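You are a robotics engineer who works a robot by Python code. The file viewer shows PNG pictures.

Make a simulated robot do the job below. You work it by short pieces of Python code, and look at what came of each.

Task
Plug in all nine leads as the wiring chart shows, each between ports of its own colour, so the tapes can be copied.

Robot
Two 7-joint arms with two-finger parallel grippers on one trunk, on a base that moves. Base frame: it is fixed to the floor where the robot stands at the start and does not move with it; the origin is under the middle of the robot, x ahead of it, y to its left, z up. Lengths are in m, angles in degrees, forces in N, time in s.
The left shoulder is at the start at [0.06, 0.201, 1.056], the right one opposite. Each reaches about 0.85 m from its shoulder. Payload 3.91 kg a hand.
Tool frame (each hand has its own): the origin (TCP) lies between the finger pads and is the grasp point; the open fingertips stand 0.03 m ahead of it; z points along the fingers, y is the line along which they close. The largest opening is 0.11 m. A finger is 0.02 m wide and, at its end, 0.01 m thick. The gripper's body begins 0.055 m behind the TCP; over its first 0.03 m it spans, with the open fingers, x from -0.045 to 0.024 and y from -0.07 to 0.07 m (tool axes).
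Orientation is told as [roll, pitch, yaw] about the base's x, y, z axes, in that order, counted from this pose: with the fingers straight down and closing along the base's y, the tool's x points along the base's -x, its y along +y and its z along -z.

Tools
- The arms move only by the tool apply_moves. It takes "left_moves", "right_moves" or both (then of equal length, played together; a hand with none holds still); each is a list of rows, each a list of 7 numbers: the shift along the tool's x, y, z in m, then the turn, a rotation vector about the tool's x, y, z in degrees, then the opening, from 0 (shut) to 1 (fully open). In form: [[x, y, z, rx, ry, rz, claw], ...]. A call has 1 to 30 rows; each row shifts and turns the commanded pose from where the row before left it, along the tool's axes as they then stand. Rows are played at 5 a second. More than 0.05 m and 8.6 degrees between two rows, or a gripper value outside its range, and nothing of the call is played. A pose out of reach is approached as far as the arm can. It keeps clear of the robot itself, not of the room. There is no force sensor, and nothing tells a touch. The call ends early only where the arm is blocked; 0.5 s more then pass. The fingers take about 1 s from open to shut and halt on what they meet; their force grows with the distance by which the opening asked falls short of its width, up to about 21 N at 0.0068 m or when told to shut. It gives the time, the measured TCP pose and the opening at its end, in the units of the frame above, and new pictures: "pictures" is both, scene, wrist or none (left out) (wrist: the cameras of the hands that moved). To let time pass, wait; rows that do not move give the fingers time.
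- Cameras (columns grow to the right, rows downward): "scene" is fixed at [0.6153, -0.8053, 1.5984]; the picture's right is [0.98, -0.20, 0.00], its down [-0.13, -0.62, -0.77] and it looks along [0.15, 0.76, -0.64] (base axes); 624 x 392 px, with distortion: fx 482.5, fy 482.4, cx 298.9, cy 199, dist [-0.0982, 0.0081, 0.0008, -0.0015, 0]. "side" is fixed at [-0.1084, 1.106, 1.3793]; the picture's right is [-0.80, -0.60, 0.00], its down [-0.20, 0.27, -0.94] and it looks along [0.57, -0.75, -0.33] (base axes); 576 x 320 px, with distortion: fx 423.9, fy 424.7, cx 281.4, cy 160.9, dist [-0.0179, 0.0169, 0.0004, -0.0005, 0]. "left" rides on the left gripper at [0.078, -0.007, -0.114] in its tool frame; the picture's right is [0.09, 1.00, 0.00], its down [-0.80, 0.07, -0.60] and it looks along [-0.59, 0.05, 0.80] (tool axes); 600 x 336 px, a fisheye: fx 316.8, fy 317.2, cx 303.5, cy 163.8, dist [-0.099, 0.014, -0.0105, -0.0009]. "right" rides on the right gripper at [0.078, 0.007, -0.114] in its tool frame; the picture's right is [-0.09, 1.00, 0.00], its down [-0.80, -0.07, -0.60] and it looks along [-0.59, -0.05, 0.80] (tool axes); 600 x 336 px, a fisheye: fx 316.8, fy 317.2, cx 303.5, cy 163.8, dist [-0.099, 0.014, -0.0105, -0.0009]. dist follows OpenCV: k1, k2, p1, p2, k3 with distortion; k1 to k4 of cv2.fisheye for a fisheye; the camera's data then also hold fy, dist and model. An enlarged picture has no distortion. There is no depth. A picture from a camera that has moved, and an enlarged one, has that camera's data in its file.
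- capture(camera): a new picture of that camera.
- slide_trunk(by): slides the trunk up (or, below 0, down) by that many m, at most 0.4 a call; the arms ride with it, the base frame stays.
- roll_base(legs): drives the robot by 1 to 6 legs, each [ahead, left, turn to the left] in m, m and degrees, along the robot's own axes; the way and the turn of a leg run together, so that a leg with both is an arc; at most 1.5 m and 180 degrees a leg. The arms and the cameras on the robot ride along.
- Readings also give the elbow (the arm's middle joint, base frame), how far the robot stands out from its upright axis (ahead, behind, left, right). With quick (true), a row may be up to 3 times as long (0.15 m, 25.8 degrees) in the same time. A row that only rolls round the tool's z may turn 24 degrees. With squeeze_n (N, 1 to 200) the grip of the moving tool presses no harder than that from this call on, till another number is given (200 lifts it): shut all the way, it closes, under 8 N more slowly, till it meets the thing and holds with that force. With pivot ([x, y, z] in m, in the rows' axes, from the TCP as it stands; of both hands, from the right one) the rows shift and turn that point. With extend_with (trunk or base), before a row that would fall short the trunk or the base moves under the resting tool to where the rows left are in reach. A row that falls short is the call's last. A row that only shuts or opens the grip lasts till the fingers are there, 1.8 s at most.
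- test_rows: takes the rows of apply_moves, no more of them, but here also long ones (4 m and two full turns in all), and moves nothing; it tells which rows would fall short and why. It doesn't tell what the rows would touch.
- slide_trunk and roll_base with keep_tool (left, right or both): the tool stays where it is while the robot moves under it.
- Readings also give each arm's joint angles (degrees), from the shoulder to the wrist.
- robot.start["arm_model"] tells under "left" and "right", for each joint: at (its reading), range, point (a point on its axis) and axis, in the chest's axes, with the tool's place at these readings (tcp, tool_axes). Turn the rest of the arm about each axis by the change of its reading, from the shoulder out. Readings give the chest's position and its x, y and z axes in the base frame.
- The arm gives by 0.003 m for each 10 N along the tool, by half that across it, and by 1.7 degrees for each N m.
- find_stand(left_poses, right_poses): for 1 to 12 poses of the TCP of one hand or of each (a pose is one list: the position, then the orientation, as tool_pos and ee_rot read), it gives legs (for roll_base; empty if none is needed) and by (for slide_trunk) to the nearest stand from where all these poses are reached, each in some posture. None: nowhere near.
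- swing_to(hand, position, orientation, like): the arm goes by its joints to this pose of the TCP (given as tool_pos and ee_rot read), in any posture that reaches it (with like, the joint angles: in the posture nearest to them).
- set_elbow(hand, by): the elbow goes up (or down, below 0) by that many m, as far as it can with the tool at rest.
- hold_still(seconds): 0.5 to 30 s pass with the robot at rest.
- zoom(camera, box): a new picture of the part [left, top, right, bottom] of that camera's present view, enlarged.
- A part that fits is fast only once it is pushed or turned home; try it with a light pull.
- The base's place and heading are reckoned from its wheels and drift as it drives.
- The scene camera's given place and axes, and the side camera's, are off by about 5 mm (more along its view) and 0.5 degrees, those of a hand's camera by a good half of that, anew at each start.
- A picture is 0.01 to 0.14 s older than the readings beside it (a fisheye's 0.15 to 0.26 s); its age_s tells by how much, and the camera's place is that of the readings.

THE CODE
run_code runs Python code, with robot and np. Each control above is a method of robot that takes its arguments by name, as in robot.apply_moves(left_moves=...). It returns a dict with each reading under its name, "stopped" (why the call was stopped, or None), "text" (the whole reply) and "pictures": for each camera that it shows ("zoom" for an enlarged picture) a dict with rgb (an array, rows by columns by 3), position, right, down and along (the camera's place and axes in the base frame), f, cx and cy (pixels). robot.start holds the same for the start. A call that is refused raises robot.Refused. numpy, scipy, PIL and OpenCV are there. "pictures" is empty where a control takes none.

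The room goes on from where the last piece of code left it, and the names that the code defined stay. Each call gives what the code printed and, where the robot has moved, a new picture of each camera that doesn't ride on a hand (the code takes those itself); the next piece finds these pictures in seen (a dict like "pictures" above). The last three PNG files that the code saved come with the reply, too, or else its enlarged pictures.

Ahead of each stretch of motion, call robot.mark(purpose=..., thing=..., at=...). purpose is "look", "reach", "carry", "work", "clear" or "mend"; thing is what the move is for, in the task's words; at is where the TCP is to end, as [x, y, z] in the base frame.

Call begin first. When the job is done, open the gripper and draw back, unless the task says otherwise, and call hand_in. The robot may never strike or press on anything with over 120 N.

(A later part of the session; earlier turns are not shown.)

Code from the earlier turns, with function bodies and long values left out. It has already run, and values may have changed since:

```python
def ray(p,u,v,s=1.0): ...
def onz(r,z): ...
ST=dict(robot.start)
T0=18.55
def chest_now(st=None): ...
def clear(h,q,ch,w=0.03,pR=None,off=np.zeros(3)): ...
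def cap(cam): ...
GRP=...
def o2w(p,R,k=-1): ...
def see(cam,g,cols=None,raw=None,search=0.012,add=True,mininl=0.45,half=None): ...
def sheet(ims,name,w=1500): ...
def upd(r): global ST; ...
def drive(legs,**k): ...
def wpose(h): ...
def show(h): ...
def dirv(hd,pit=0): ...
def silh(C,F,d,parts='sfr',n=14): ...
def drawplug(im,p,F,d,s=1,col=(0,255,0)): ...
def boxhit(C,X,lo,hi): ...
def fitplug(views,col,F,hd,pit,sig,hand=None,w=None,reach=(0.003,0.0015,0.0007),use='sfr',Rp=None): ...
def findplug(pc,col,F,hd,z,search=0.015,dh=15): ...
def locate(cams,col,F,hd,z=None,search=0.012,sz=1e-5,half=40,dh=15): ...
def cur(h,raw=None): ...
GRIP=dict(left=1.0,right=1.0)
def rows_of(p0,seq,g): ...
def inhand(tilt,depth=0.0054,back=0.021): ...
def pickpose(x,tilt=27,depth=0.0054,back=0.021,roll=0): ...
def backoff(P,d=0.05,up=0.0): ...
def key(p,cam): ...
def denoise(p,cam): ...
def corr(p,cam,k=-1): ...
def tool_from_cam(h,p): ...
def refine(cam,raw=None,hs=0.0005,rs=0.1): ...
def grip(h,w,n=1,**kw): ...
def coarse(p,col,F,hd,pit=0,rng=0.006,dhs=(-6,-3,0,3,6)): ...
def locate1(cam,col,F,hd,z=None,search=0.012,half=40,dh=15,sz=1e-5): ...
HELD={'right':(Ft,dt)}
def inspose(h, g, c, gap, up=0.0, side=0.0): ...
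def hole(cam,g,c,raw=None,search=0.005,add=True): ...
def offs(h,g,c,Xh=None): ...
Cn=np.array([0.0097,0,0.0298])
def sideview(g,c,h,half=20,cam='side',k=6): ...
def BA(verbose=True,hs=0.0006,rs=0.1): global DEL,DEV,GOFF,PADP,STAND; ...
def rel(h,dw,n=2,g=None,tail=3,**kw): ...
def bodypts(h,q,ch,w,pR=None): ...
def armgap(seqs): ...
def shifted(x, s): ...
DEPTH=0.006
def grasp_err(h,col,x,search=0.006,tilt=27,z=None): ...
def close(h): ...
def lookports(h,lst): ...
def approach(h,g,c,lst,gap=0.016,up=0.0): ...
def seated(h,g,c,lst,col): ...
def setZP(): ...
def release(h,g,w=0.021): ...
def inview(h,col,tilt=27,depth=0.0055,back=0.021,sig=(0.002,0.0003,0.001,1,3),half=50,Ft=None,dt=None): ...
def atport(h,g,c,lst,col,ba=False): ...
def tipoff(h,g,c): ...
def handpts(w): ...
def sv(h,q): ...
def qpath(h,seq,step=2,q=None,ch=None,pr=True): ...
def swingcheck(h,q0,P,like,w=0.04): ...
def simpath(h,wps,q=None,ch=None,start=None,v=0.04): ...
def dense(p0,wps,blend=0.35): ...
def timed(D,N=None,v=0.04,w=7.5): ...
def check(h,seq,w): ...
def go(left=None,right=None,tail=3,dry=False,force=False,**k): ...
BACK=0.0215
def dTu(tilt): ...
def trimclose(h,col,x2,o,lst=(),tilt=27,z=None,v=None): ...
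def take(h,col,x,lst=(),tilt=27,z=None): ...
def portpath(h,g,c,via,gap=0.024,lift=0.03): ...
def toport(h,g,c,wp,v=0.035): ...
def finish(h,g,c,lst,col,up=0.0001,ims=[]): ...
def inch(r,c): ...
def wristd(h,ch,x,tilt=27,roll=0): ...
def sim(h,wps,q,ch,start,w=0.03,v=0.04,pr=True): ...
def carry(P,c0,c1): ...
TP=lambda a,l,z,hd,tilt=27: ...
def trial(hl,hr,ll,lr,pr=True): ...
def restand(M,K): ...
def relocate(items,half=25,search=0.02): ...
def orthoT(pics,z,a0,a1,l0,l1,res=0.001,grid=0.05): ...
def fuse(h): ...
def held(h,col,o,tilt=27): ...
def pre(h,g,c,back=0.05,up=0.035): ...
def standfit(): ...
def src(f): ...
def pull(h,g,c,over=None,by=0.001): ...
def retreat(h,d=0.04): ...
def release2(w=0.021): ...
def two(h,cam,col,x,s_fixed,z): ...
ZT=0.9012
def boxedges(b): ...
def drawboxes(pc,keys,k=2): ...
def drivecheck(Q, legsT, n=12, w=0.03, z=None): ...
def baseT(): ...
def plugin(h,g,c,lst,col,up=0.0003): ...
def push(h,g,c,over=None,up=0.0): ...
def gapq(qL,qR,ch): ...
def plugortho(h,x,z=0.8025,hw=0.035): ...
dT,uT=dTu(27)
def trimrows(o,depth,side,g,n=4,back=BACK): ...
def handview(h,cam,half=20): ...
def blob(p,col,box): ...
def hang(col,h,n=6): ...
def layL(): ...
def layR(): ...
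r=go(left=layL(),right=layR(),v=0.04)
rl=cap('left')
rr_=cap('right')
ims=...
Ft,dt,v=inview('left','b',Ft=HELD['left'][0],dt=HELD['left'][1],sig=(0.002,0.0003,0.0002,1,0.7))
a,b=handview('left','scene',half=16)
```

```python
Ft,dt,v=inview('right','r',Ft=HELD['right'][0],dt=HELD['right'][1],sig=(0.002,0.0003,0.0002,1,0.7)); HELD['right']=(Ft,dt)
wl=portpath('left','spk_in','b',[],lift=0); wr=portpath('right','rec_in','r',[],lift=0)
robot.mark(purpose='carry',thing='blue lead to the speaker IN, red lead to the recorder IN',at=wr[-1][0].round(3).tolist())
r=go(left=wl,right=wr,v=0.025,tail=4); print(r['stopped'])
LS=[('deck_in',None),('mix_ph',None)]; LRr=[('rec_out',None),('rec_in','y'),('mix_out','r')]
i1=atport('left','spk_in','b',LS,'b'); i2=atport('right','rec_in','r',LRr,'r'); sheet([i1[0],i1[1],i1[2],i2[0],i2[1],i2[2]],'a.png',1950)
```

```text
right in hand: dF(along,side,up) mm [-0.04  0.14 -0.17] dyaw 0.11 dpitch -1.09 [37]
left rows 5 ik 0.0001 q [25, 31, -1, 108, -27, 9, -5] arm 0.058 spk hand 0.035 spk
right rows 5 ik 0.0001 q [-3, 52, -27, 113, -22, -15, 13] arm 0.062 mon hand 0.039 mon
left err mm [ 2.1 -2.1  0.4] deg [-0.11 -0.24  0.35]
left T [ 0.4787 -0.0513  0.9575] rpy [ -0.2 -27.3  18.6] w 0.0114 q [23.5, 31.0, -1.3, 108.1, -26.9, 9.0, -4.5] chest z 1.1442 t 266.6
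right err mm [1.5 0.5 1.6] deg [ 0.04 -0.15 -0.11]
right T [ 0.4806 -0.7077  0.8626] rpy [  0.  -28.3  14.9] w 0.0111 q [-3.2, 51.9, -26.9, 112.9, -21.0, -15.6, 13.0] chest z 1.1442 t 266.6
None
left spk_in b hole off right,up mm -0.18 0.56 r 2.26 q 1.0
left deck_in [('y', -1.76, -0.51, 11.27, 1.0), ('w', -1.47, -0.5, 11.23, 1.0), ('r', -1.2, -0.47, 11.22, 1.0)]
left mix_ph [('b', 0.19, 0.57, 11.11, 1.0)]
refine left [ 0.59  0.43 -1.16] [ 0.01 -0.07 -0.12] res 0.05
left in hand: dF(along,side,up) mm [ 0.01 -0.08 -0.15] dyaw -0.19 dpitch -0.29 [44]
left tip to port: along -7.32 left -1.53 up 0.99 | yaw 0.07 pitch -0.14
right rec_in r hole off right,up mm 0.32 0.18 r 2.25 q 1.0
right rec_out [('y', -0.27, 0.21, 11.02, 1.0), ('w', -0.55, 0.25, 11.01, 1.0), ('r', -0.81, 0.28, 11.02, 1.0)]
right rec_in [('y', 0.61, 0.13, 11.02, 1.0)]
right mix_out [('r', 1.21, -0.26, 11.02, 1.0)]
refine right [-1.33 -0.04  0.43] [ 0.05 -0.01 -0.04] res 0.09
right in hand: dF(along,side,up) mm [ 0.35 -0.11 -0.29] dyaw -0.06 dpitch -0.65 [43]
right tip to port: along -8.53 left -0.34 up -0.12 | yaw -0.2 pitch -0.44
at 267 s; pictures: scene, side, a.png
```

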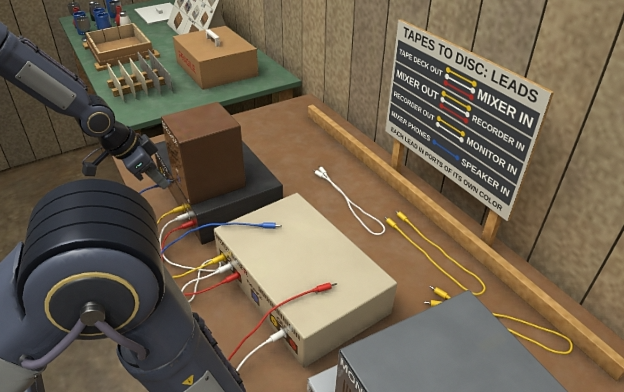

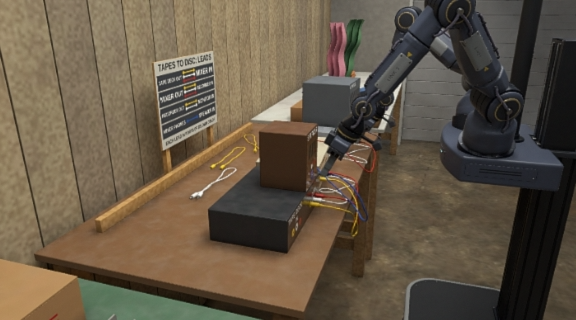

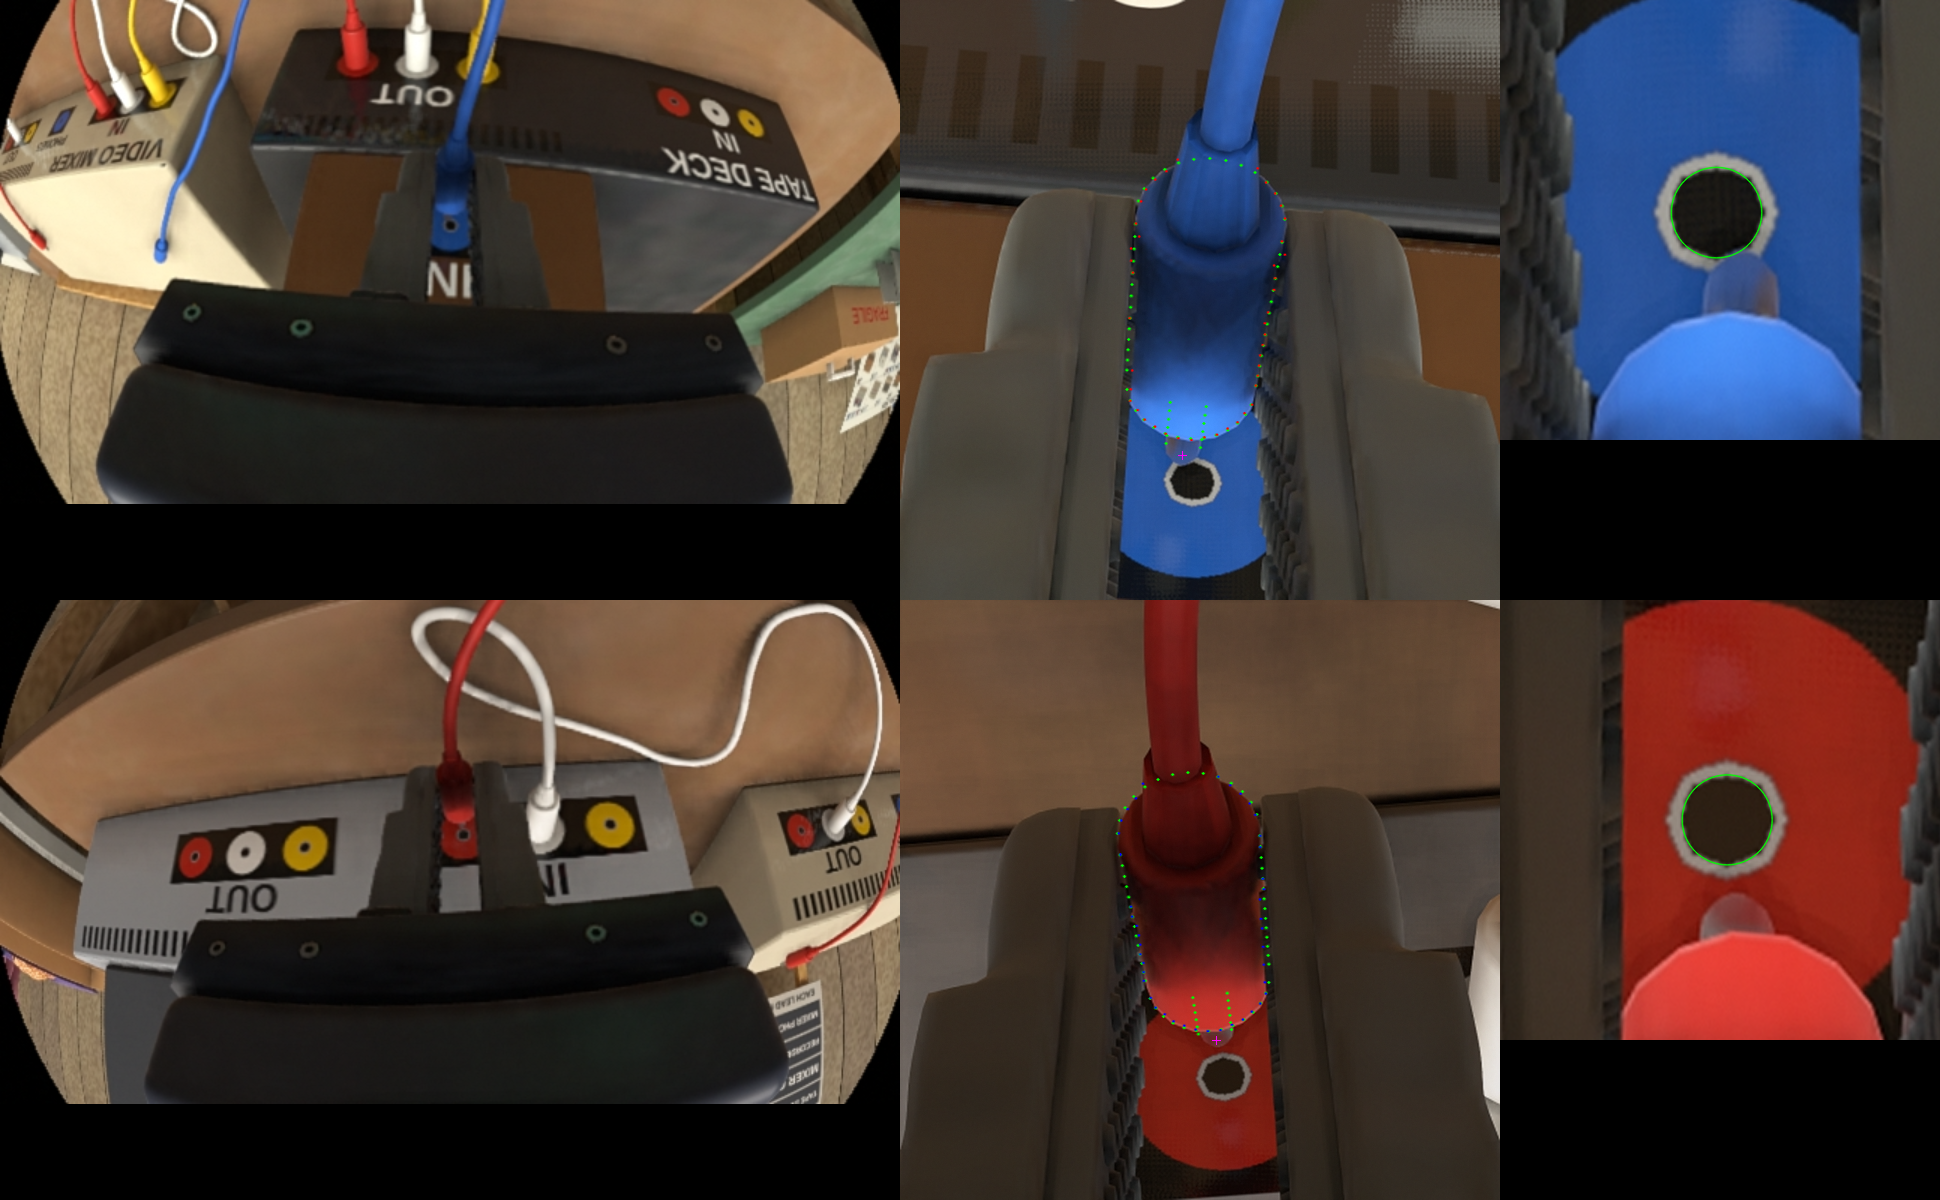

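```python
ok,ims=plugin('left','spk_in','b',LS,'b',up=0.0003); print(ok)
sheet(ims,'a.png',1700)
```

```text
left rows 2 ik 0.0 q [24, 32, -1, 107, -27, 10, -5] arm 0.051 spk hand 0.029 spk
left err mm [ 0.7  0.2 -0.7] deg [-0.11 -0.08  0.09]
left T [ 0.4852 -0.0486  0.9568] rpy [ -0.2 -27.3  18.6] w 0.0114 q [23.8, 31.8, -0.9, 106.9, -26.7, 9.5, -4.7] chest z 1.1442 t 267.7
left spk_in b hole off right,up mm 0.31 -1.19 r 2.31 q 0.92
left deck_in [('y', -0.24, -1.67, 11.22, 1.0), ('w', -0.11, -1.64, 11.17, 1.0), ('r', -0.03, -1.57, 11.14, 1.0)]
left mix_ph [('b', -0.29, -0.88, 11.06, 0.65)]
refine left [-0.17  0.5   0.99] [ 0.02 -0.05 -0.08] res 0.03
left tip to port: along -2.1 left 0.32 up -0.01 | yaw 0.1 pitch -0.12
left deck_in [('y', -2.18, -1.49, 11.29, 1.0), ('w', -1.81, -1.5, 11.27, 1.0), ('r', -1.45, -1.47, 11.25, 0.98)]
left mix_ph [('b', 2.38, -0.85, 11.16, 0.76)]
refine left [ 1.25  0.38 -0.58] [ 0.02 -0.02 -0.04] res 0.03
left in hand: dF(along,side,up) mm [0.18 0.13 0.01] dyaw 0.26 dpitch 0.04 [40]
left SEAT 0.32 (home ~ +0.1, short ~ -2) | along 0.97 left 0.09 up -0.42 pitch -0.89
left deck_in [('y', 0.58, -0.63, 11.14, 1.0), ('w', 0.52, -0.55, 11.12, 1.0), ('r', 0.5, -0.43, 11.12, 0.99)]
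left mix_ph [('b', -2.67, 1.27, 11.0, 0.74)]
refine left [-0.66 -0.16  0.82] [ 0.08  0.03 -0.1 ] res 0.03
left in hand: dF(along,side,up) mm [0.16 0.07 0.02] dyaw 0.18 dpitch 0.05 [38]
left SEAT 0.17 (home ~ +0.1, short ~ -2) | along 0.85 left -0.01 up -0.42 pitch 0.13
True
at 272 s; pictures: scene, side, a.png
```

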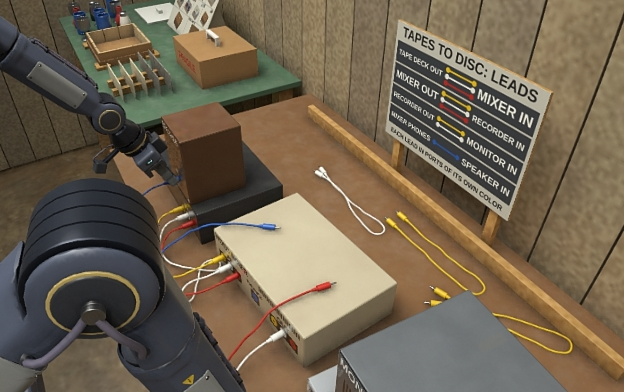

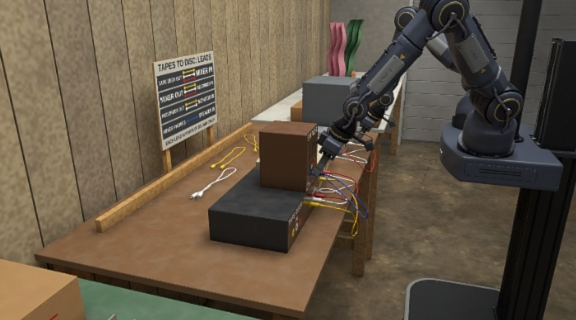

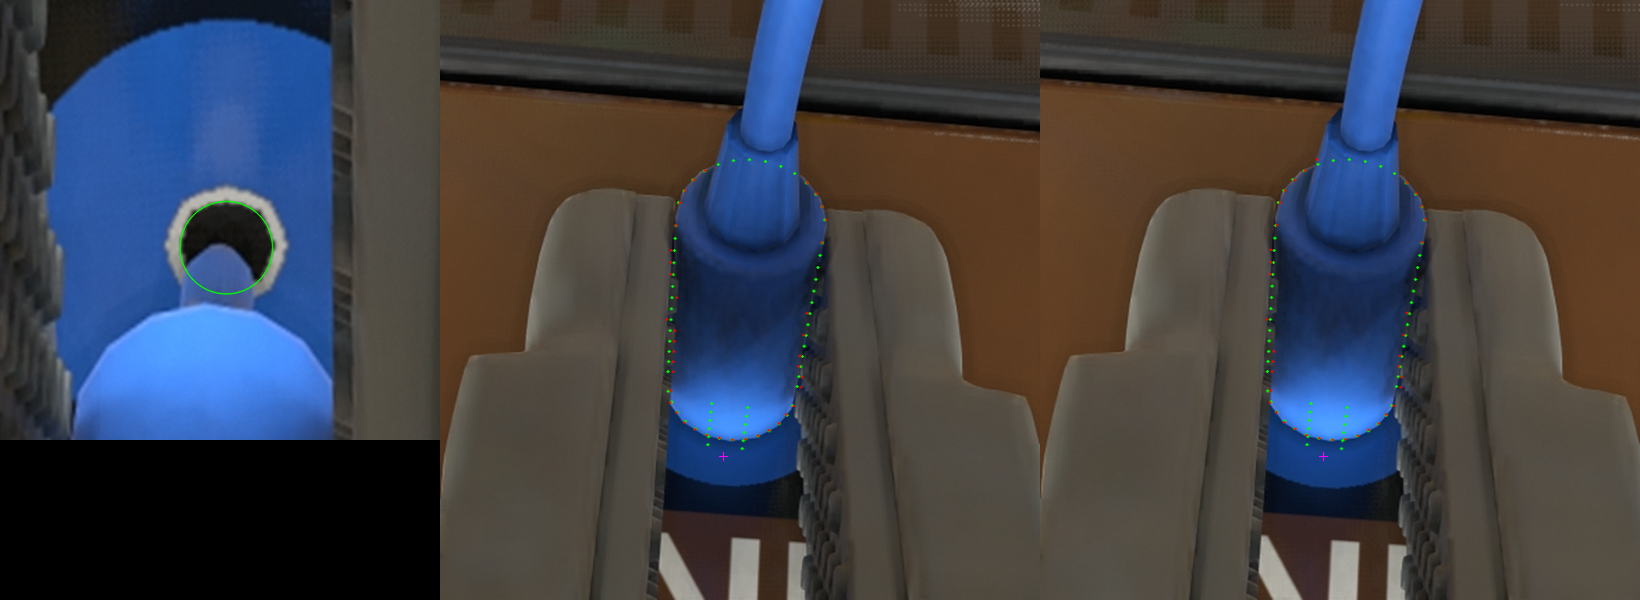

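```python
robot.mark(purpose='carry',thing='red lead to the recorder IN',at=inspose('right','rec_in','r',0.0168)[0].round(3).tolist())
lookports('right',LRr); refine('right',hs=0.0008)
ok,ims=plugin('right','rec_in','r',LRr,'r',up=0.0002); print(ok)
sheet(ims,'a.png',1700)
```

```text
right rec_out [('y', -0.28, 0.07, 11.02, 1.0), ('w', -0.56, 0.1, 11.01, 1.0), ('r', -0.82, 0.16, 11.01, 1.0)]
right rec_in [('y', 0.58, -0.03, 11.0, 1.0)]
right mix_out [('r', 1.15, -0.4, 11.03, 1.0)]
refine right [-1.24 -0.15  0.56] [ 0.06 -0.   -0.02] res 0.05
right rows 2 ik 0.0 q [-3, 52, -26, 112, -21, -15, 13] arm 0.055 mon hand 0.032 mon
right err mm [ 0.4 -0.2 -0.5] deg [-0.05  0.04  0.02]
right T [ 0.4861 -0.7083  0.861 ] rpy [  0.  -28.3  14.9] w 0.0111 q [-2.9, 51.8, -26.5, 112.0, -21.2, -14.7, 13.1] chest z 1.1441 t 272.9
right rec_in r hole off right,up mm -0.98 -1.09 r 2.31 q 0.85
right rec_out [('y', -0.69, -1.15, 11.15, 1.0), ('w', -0.55, -1.17, 11.14, 1.0), ('r', -0.35, -1.19, 11.17, 1.0)]
right rec_in [('y', -1.31, -1.03, 11.11, 1.0)]
right mix_out [('r', -1.26, -0.86, 11.08, 1.0)]
refine right [ 0.89 -1.02  0.59] [ 0.01 -0.05  0.07] res 0.08
right tip to port: along -2.64 left -0.51 up 0.73 | yaw -0.2 pitch -0.37
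right rec_out [('y', -0.3, 0.3, 11.06, 1.0), ('w', -0.46, 0.27, 11.05, 1.0), ('r', -0.59, 0.24, 11.07, 1.0)]
right rec_in [('y', 0.06, 0.51, 11.03, 1.0)]
right mix_out [('r', 0.42, 0.64, 11.05, 1.0)]
refine right [-0.47 -0.13 -0.1 ] [-0.08 -0.01  0.01] res 0.05
right in hand: dF(along,side,up) mm [ 0.35 -0.05 -0.05] dyaw -0.08 dpitch -0.02 [42]
right SEAT 0.5 (home ~ +0.1, short ~ -2) | along 0.94 left -0.32 up -0.26 pitch -1.09
right rec_out [('y', 0.49, -0.24, 11.02, 1.0), ('w', 0.24, -0.28, 11.01, 1.0), ('r', -0.01, -0.28, 11.02, 1.0)]
right rec_in [('y', 1.38, -0.05, 10.99, 1.0)]
right mix_out [('r', 1.9, -0.14, 11.03, 1.0)]
refine right [-1.32  0.72  0.74] [-0.06 -0.02  0.01] res 0.04
right in hand: dF(along,side,up) mm [ 0.36 -0.05 -0.04] dyaw -0.07 dpitch 0.0 [43]
right SEAT 0.48 (home ~ +0.1, short ~ -2) | along 0.94 left -0.3 up -0.26 pitch -0.56
True
at 276 s; pictures: scene, side, a.png
```

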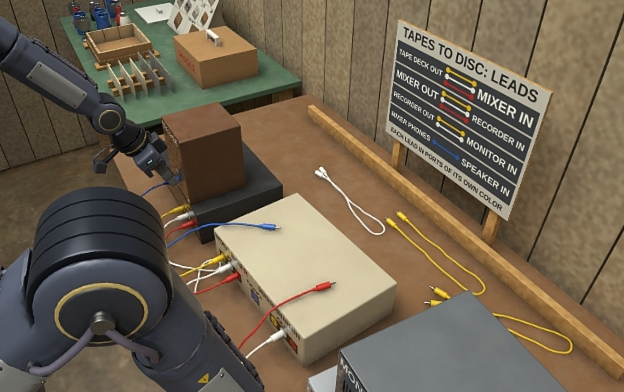

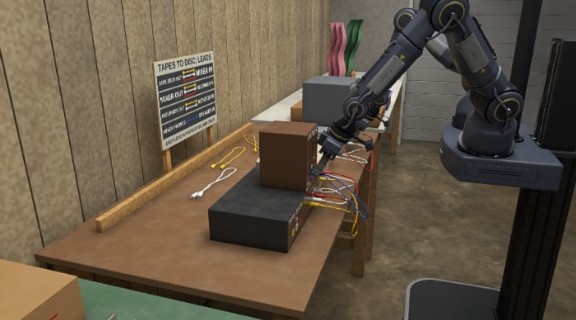

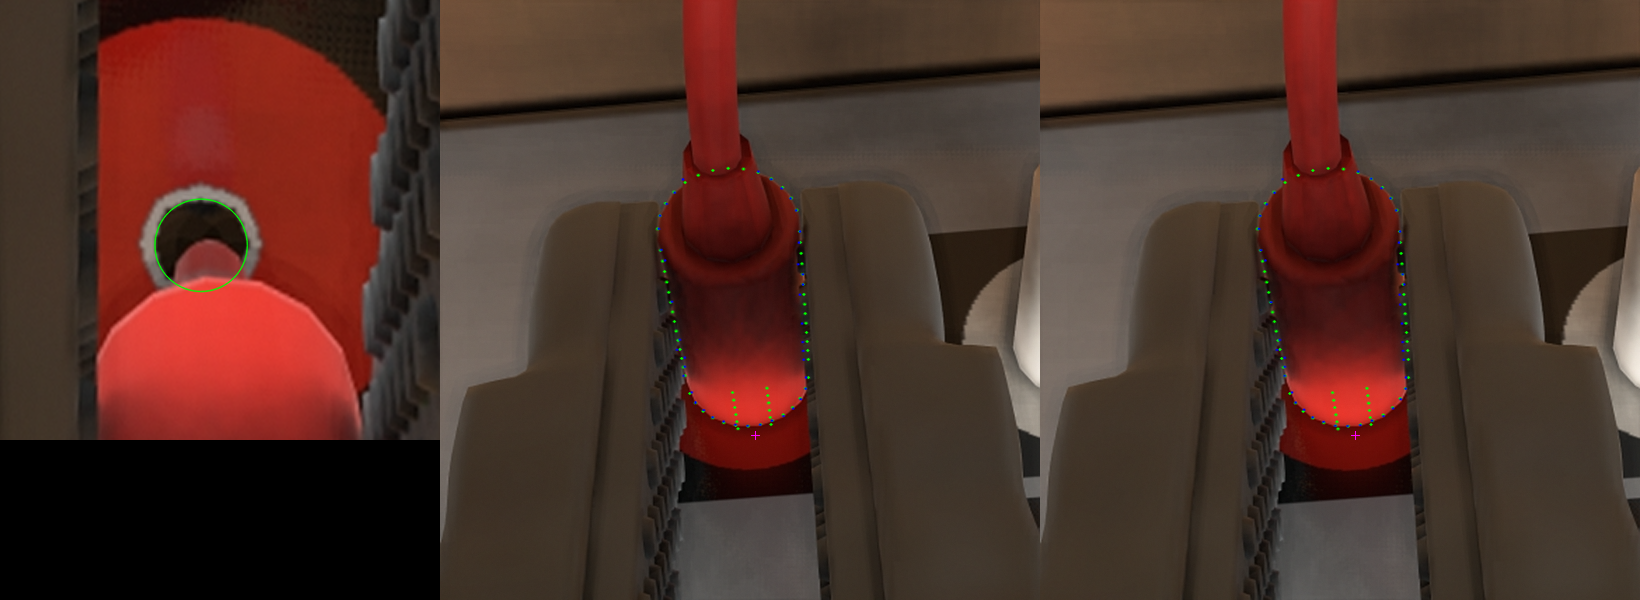

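```python
cs=corr(cap('scene'),'scene')
xb,v1,_=locate1('scene','b',onz(ray(cs,276,227),ZT),T0-20,z=ZT,half=22,search=0.012,dh=24)
xr,v2,_=locate1('scene','r',onz(ray(cs,330,286),ZT),T0,z=ZT,half=22,search=0.012,dh=24)
sheet([v1,v2],'a.png',1300)
PB=pickpose(xb,27,DEPTH,BACK); PR=pickpose(xr,27,DEPTH,BACK)
wl=[retreat('left'),TP(0.46,-0.10,1.04,-5,27),TP(0.53,-0.22,1.03,-18,27),backoff(PB,0.035)]
wr=[retreat('right'),TP(0.465,-0.66,0.98,-3,27),TP(0.54,-0.52,1.01,-3,27),backoff(PR,0.035)]
seqs=go(left=wl,right=wr,gl=0.03,gr=0.03,dry=True); armgap(seqs); qpath('left',seqs['left'],3);qpath('right',seqs['right'],3)
```

```text
scene b front T [ 0.6564 -0.2786  0.9012] head -37.7 [42]
scene r front T [ 0.6707 -0.4705  0.9012] head -8.1 [50]
left rows 13 ik 0.0 q [13, 54, 18, 78, -31, 32, -23] arm 0.039 spk hand 0.016 spk
right rows 13 ik 0.0 q [-36, 66, -33, 74, -4, 27, 33] arm 0.043 mon hand 0.02 mon
every row is in reach
arm gap 0.098
0 [23, 32, 0, 104, -26, 12, -5] 0.0 sv 0.045
3 [18, 20, 2, 112, -26, 19, -3] 0.0 sv 0.04
6 [7, 26, 3, 108, -30, 22, 2] 0.0 sv 0.049
9 [8, 41, 11, 93, -30, 25, -8] 0.0 sv 0.064
12 [13, 54, 18, 78, -31, 32, -23] 0.0 sv 0.074
0 [-2, 50, -25, 110, -22, -11, 13] 0.0 sv 0.058
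3 [-17, 36, -31, 119, -19, -1, 14] 0.0 sv 0.053
6 [-36, 41, -36, 110, -12, 11, 22] 0.0 sv 0.067
9 [-39, 53, -34, 92, -7, 21, 29] 0.0 sv 0.084
12 [-36, 66, -33, 74, -4, 27, 33] 0.0 sv 0.087
at 276 s; pictures: scene, side, a.png
```

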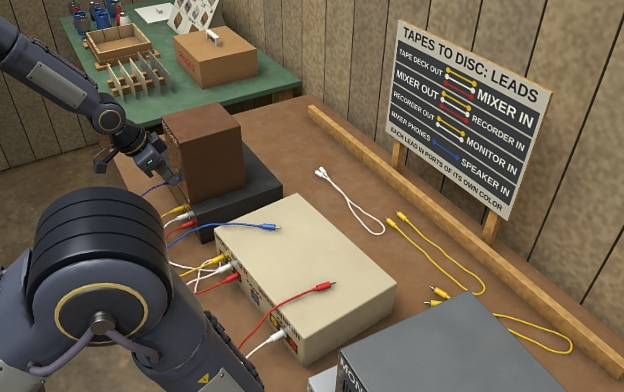

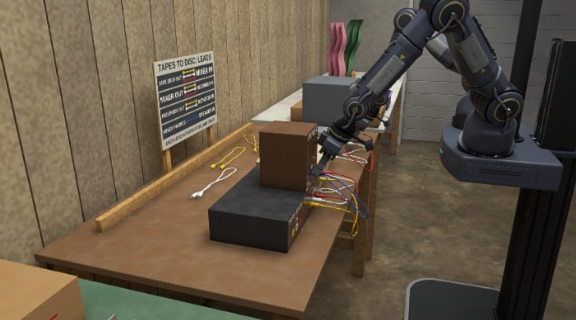

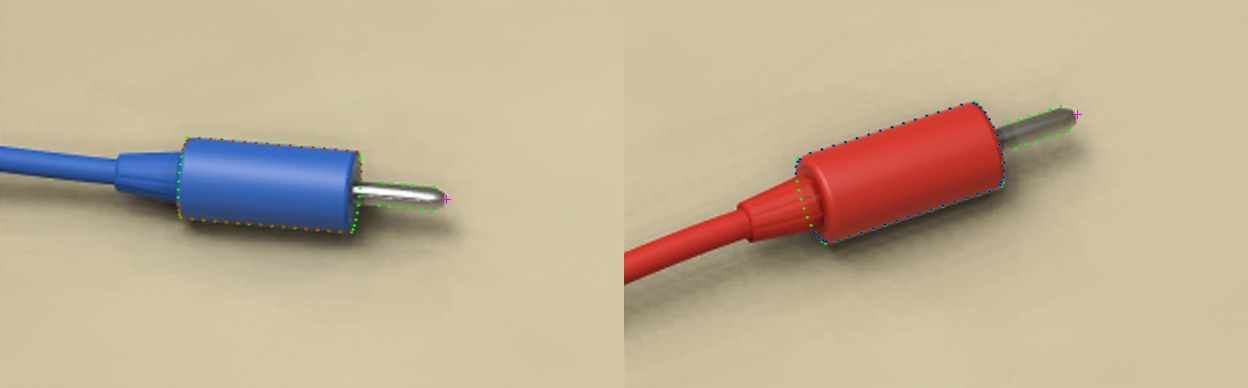

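```python
ch=o2w(*chest_now()); qq=qpath('left',seqs['left'],pr=False); print(clear('left',qq,ch,0.03,PB))
release2()
robot.mark(purpose='reach',thing='free plugs of the blue and the red lead',at=wr[-1][0].round(3).tolist())
r=go(left=wl,right=wr,gl=0.03,gr=0.03,tail=4); print(r['stopped'])
fuse('left');fuse('right')
xb,v1,_=locate1('left','b',xb[:3],xb[3],z=ZT,half=50,search=0.008,dh=6); xr,v2,_=locate1('right','r',xr[:3],xr[3],z=ZT,half=50,search=0.008,dh=6)
sheet([v1,v2],'a.png',1300)
```

```text
((np.float64(0.058), 'spk'), (np.float64(0.021), 'mix'))
0.0212 0.0214
left rows 13 ik 0.0 q [13, 54, 18, 77, -31, 32, -23] arm 0.041 spk hand 0.019 spk
right rows 13 ik 0.0 q [-36, 67, -33, 74, -4, 27, 33] arm 0.043 mon hand 0.02 mon
left err mm [ 1.2  1.  -0.3] deg [-0.25  0.09 -0.15]
left T [ 0.6244 -0.2522  0.957 ] rpy [ -0.3 -27.  -19.2] w 0.0295 q [14.2, 54.4, 20.3, 77.3, -32.4, 32.3, -22.3] chest z 1.1443 t 280.1
right err mm [-1.8  3.2  0.8] deg [ 0.3  -0.15 -0.21]
right T [ 0.6282 -0.461   0.9581] rpy [  0.3 -27.2  10.1] w 0.0297 q [-36.1, 66.0, -32.4, 74.6, -6.1, 26.6, 35.3] chest z 1.1443 t 280.1
None
fuse left [-0.17 -0.55 -0.78] [-0.02  0.02  0.  ]
fuse right [-0.55  0.36 -0.04] [-0.01  0.04 -0.01]
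left b front T [ 0.6562 -0.2787  0.9012] head -37.5 [51]
right r front T [ 0.6714 -0.4708  0.9012] head -6.4 [52]
at 280 s; pictures: scene, side, a.png
```

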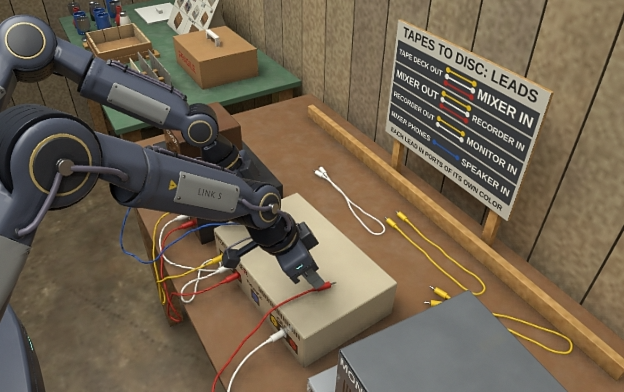

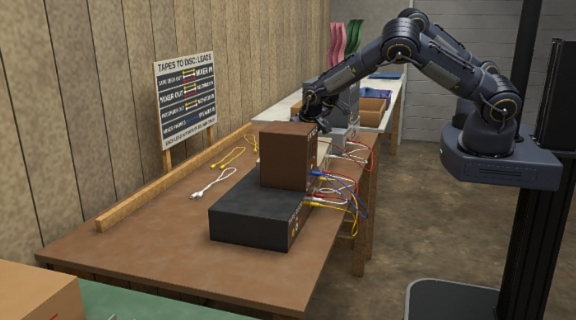

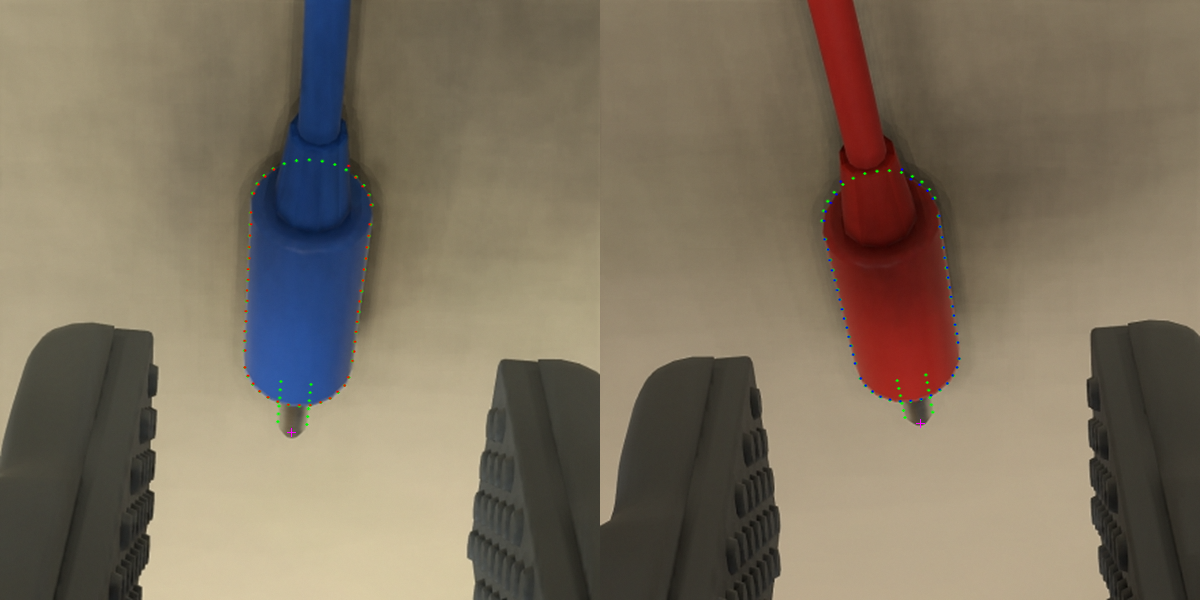

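```python
def descend(X,zs,depth=0.0057,side=None,v=0.012):
    # X: {hand:(col,x)}
    W={h:[pickpose(shifted(x,(side or {}).get(h,0)),27,depth,BACK)] for h,(c,x) in X.items()}
    r=go(**W,v=v); O={}; ims=[]
    for h,(c,x) in X.items():
        fuse(h); x2,o,im=grasp_err(h,c,x,z=zs[h]); O[h]=o; ims.append(im)
    return O,ims,r['stopped']
def closeon(X,O,dep=0.0056):
    rows={}; need=False; B={}
    for h in X:
        o=O[h]; b=np.zeros(3); o2=o.copy()
        if not(0.0203<o[0]<0.0228): b+=(o[0]-BACK)*dT; o2[0]=BACK
        if o[2]<0.0046: b+=(o[2]-dep+0.0003)*uT; o2[2]=dep-0.0003
        assert np.linalg.norm(b)<0.006; B[h]=(b,o2); need|=bool(np.linalg.norm(b)>0)
    for h in X: rows[h+'_moves']=([[*map(float,B[h][0]),0,0,0,GRIP[h]]] if need else [])+[[0.]*7]*3
    r=upd(robot.apply_moves(**rows)); ims=[]
    for h in X: GRIP[h]=0.; print(h,'width',ST[h+'_grip_width'],'trim',(B[h][0]*1e3).round(1)); ims.append(held(h,X[h][0],B[h][1]))
    return ims
X=dict(left=('b',xb),right=('r',xr))
robot.mark(purpose='reach',thing='free plugs of the blue and the red lead',at=pickpose(xr,27,DEPTH,BACK)[0].round(3).tolist())
O,ims,st=descend(X,dict(left=ZT,right=ZT))
if not st and all(abs(o[1])<0.004 for o in O.values()): ims+=closeon(X,O)
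sheet(ims,'a.png',1300)
```

```text
left rows 6 ik 0.0001 q [13, 60, 19, 74, -33, 30, -21] arm 0.051 spk hand 0.022 mix
right rows 6 ik 0.0001 q [-31, 70, -30, 70, -6, 26, 32] arm 0.087 mix hand 0.022 mix
left err mm [-0.8 -2.2 -0.1] deg [0.12 0.07 0.1 ]
left T [ 0.6338 -0.2645  0.9264] rpy [  0.1 -26.9 -18.9] w 0.0295 q [12.0, 59.1, 17.8, 74.7, -33.5, 29.6, -20.5] chest z 1.1443 t 282.0
right err mm [-0.6 -1.4 -0.2] deg [-0.   0.   0.1]
right T [ 0.6442 -0.469   0.9263] rpy [ -0.  -27.   12.2] w 0.0297 q [-31.5, 69.9, -30.1, 70.3, -6.5, 25.3, 32.3] chest z 1.1443 t 282.0
fuse left [-0.22  0.84 -0.49] [-0.06  0.01  0.01]
left b front T [ 0.6557 -0.2788  0.9012] head -37.6 [52]
left back,side,depth mm [20.85  2.57  5.32]
fuse right [-1.07  0.12  0.06] [ 0.04 -0.01  0.03]
right r front T [ 0.6704 -0.4712  0.9012] head -6.3 [52]
right back,side,depth mm [20.43  1.22  5.95]
left width 0.0111 trim [0. 0. 0.]
left in hand: dF(along,side,up) mm [-0.12 -0.01 -0.27] dyaw 0.63 dpitch -0.23 [45]
held back,depth 20.7 5.1
right width 0.0114 trim [0. 0. 0.]
right in hand: dF(along,side,up) mm [ 0.28 -0.01 -0.26] dyaw 0.26 dpitch -0.29 [44]
held back,depth 20.7 5.7
at 283 s; pictures: scene, side, a.png
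```

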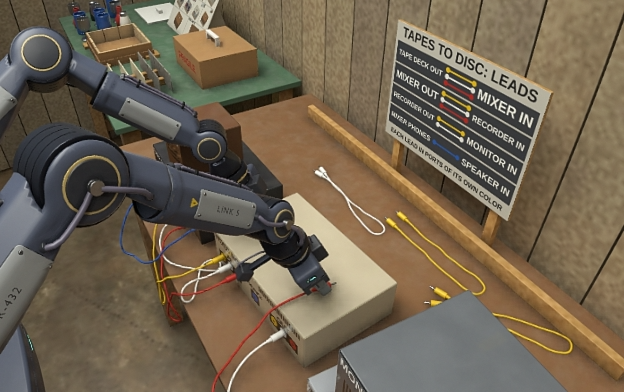

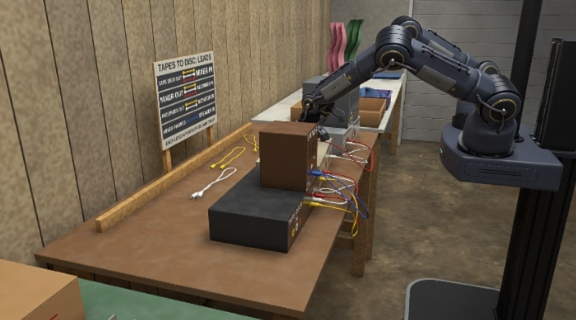

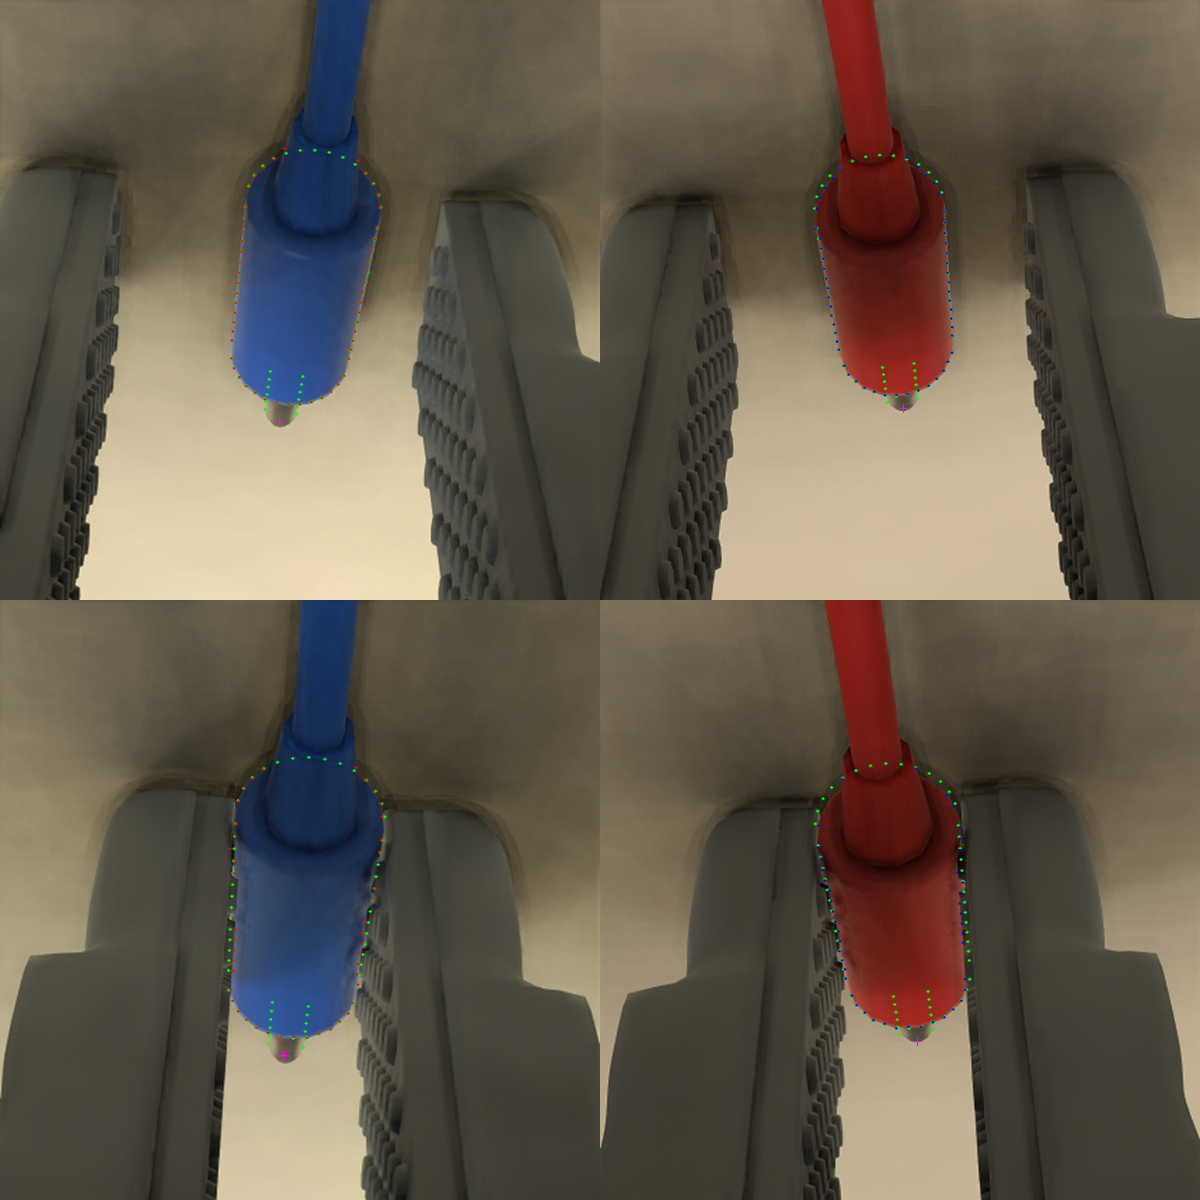

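```python
wr=portpath('right','mix_out','r',[TP(0.55,-0.49,0.985,0,27),TP(0.455,-0.515,0.96,4,27),pre('right','mix_out','r')],lift=0.035)
seqs=go(right=wr,dry=True,v=0.035); g_=armgap(seqs); assert g_>0.04
r=toport('right','mix_out','r',wr); print(r['stopped'])
LO=[('mix_ph',None),('mix_out','y'),('rec_in','y'),('rec_out',None)]
ims=atport('right','mix_out','r',LO,'r'); sheet(ims,'a.png',1950)
```

```text
right rows 12 ik 0.0 q [-32, 65, -30, 103, -13, -6, 28] arm 0.079 mix hand 0.033 mix
every row is in reach
arm gap 0.093
right rows 12 ik 0.0 q [-32, 65, -30, 103, -13, -6, 28] arm 0.079 mix hand 0.033 mix
right err mm [1.3 1.3 0.7] deg [ 0.   -0.01 -0.09]
right T [ 0.5186 -0.5146  0.8622] rpy [  0.  -27.3  22.7] w 0.0114 q [-32.3, 65.2, -30.3, 103.7, -12.3, -6.0, 27.4] chest z 1.1443 t 286.7
None
right mix_out r hole off right,up mm 0.89 -0.49 r 2.27 q 1.0
right mix_ph [('b', 1.52, -0.51, 11.04, 1.0)]
right mix_out [('y', 1.12, -0.51, 10.98, 1.0)]
right rec_in [('y', 0.24, -0.37, 11.01, 1.0)]
right rec_out [('y', -0.37, -0.37, 11.05, 1.0), ('w', -0.56, -0.35, 11.04, 0.57)]
refine right [-0.99  0.48  0.85] [ 0.02 -0.    0.03] res 0.04
right in hand: dF(along,side,up) mm [-0.12  0.   -0.18] dyaw -0.28 dpitch -0.45 [40]
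right tip to port: along -8.64 left 0.45 up 0.97 | yaw -0.33 pitch -0.36
at 287 s; pictures: scene, side, a.png
```

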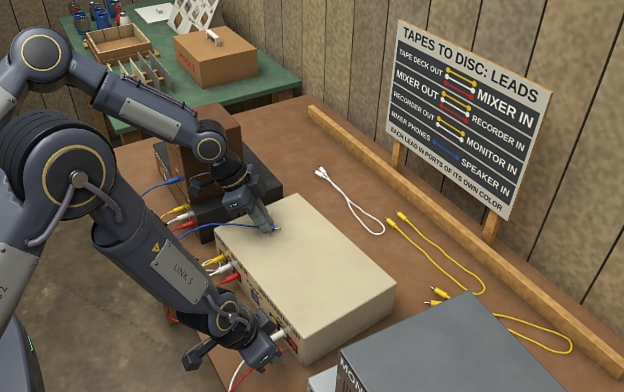

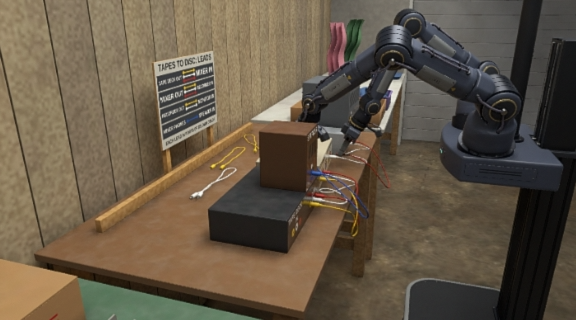

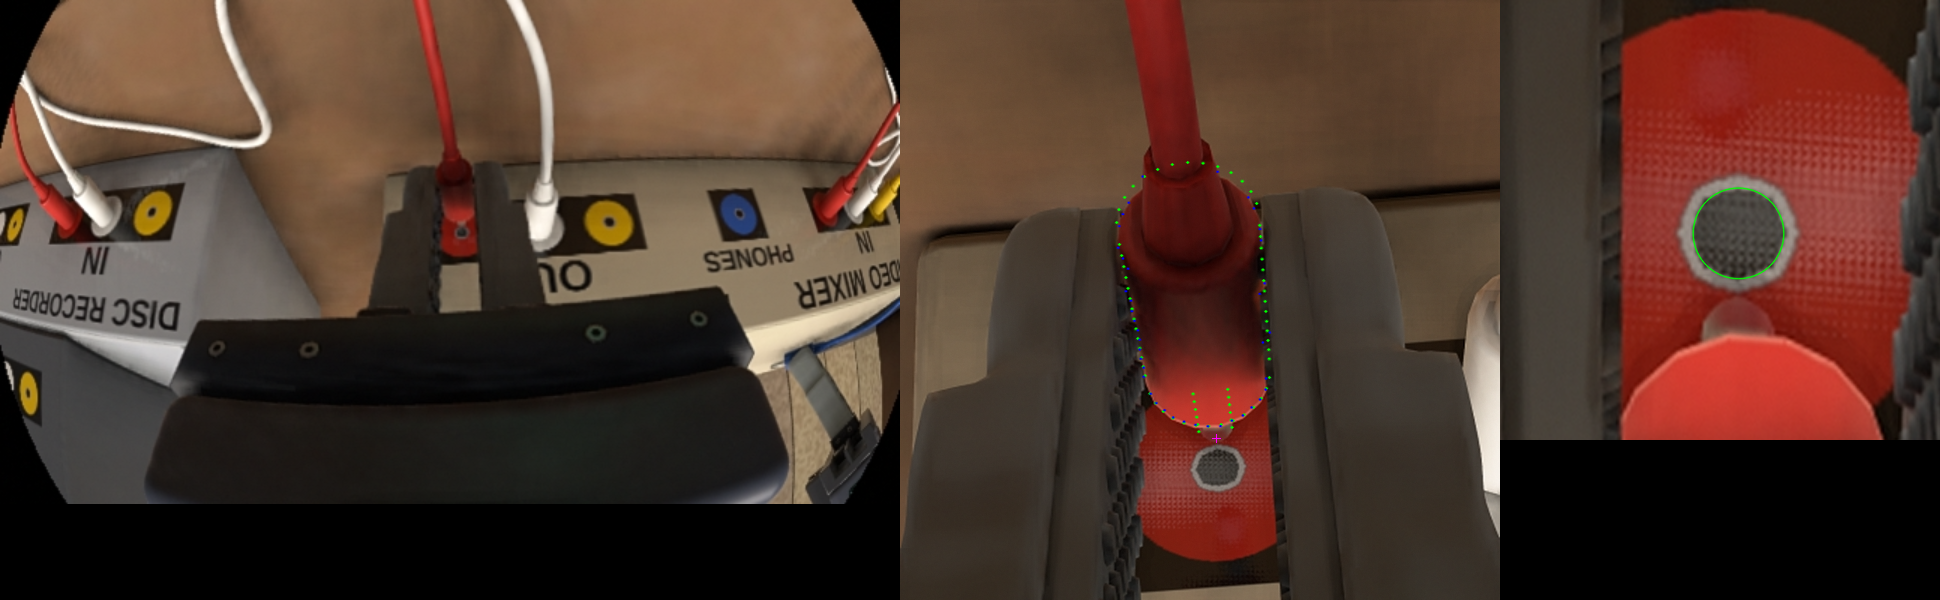

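```python
Ft,dt,v=inview('right','r',Ft=HELD['right'][0],dt=HELD['right'][1],sig=(0.0019,0.0003,0.0004,1,4)); print((Ft-Cn)@dT,(Ft-Cn)@uT,np.degrees(dt@uT))
m=see('right','mon_in','y',search=0.014,add=False); print(GRP)
a,b=handview('right','scene',half=16)
sheet([v,m,b],'a.png',1300)
```

```text
right in hand: dF(along,side,up) mm [ 0.16 -0.04 -0.25] dyaw -0.17 dpitch -2.82 [43]
0.020742311757380817 0.005258816540924792 -3.559540700895411
right mon_in [('y', -0.04, 2.23, 11.27, 1.0)]
{'deck_out': ('deck', 0.0, 'ywr'), 'deck_in': ('deck', -0.175, 'ywr'), 'spk_in': ('spk', 0.0, 'b'), 'mix_in': ('mix', 0.0, 'ywr'), 'mix_ph': ('mix', 0.103, 'b'), 'mix_out': ('mix', 0.206, 'ywr'), 'rec_in': ('rec', 0.0, 'ywr'), 'rec_out': ('rec', 0.14, 'ywr'), 'mon_in': ('mon', 0.0, 'yw')}
at 287 s; pictures: a.png
```

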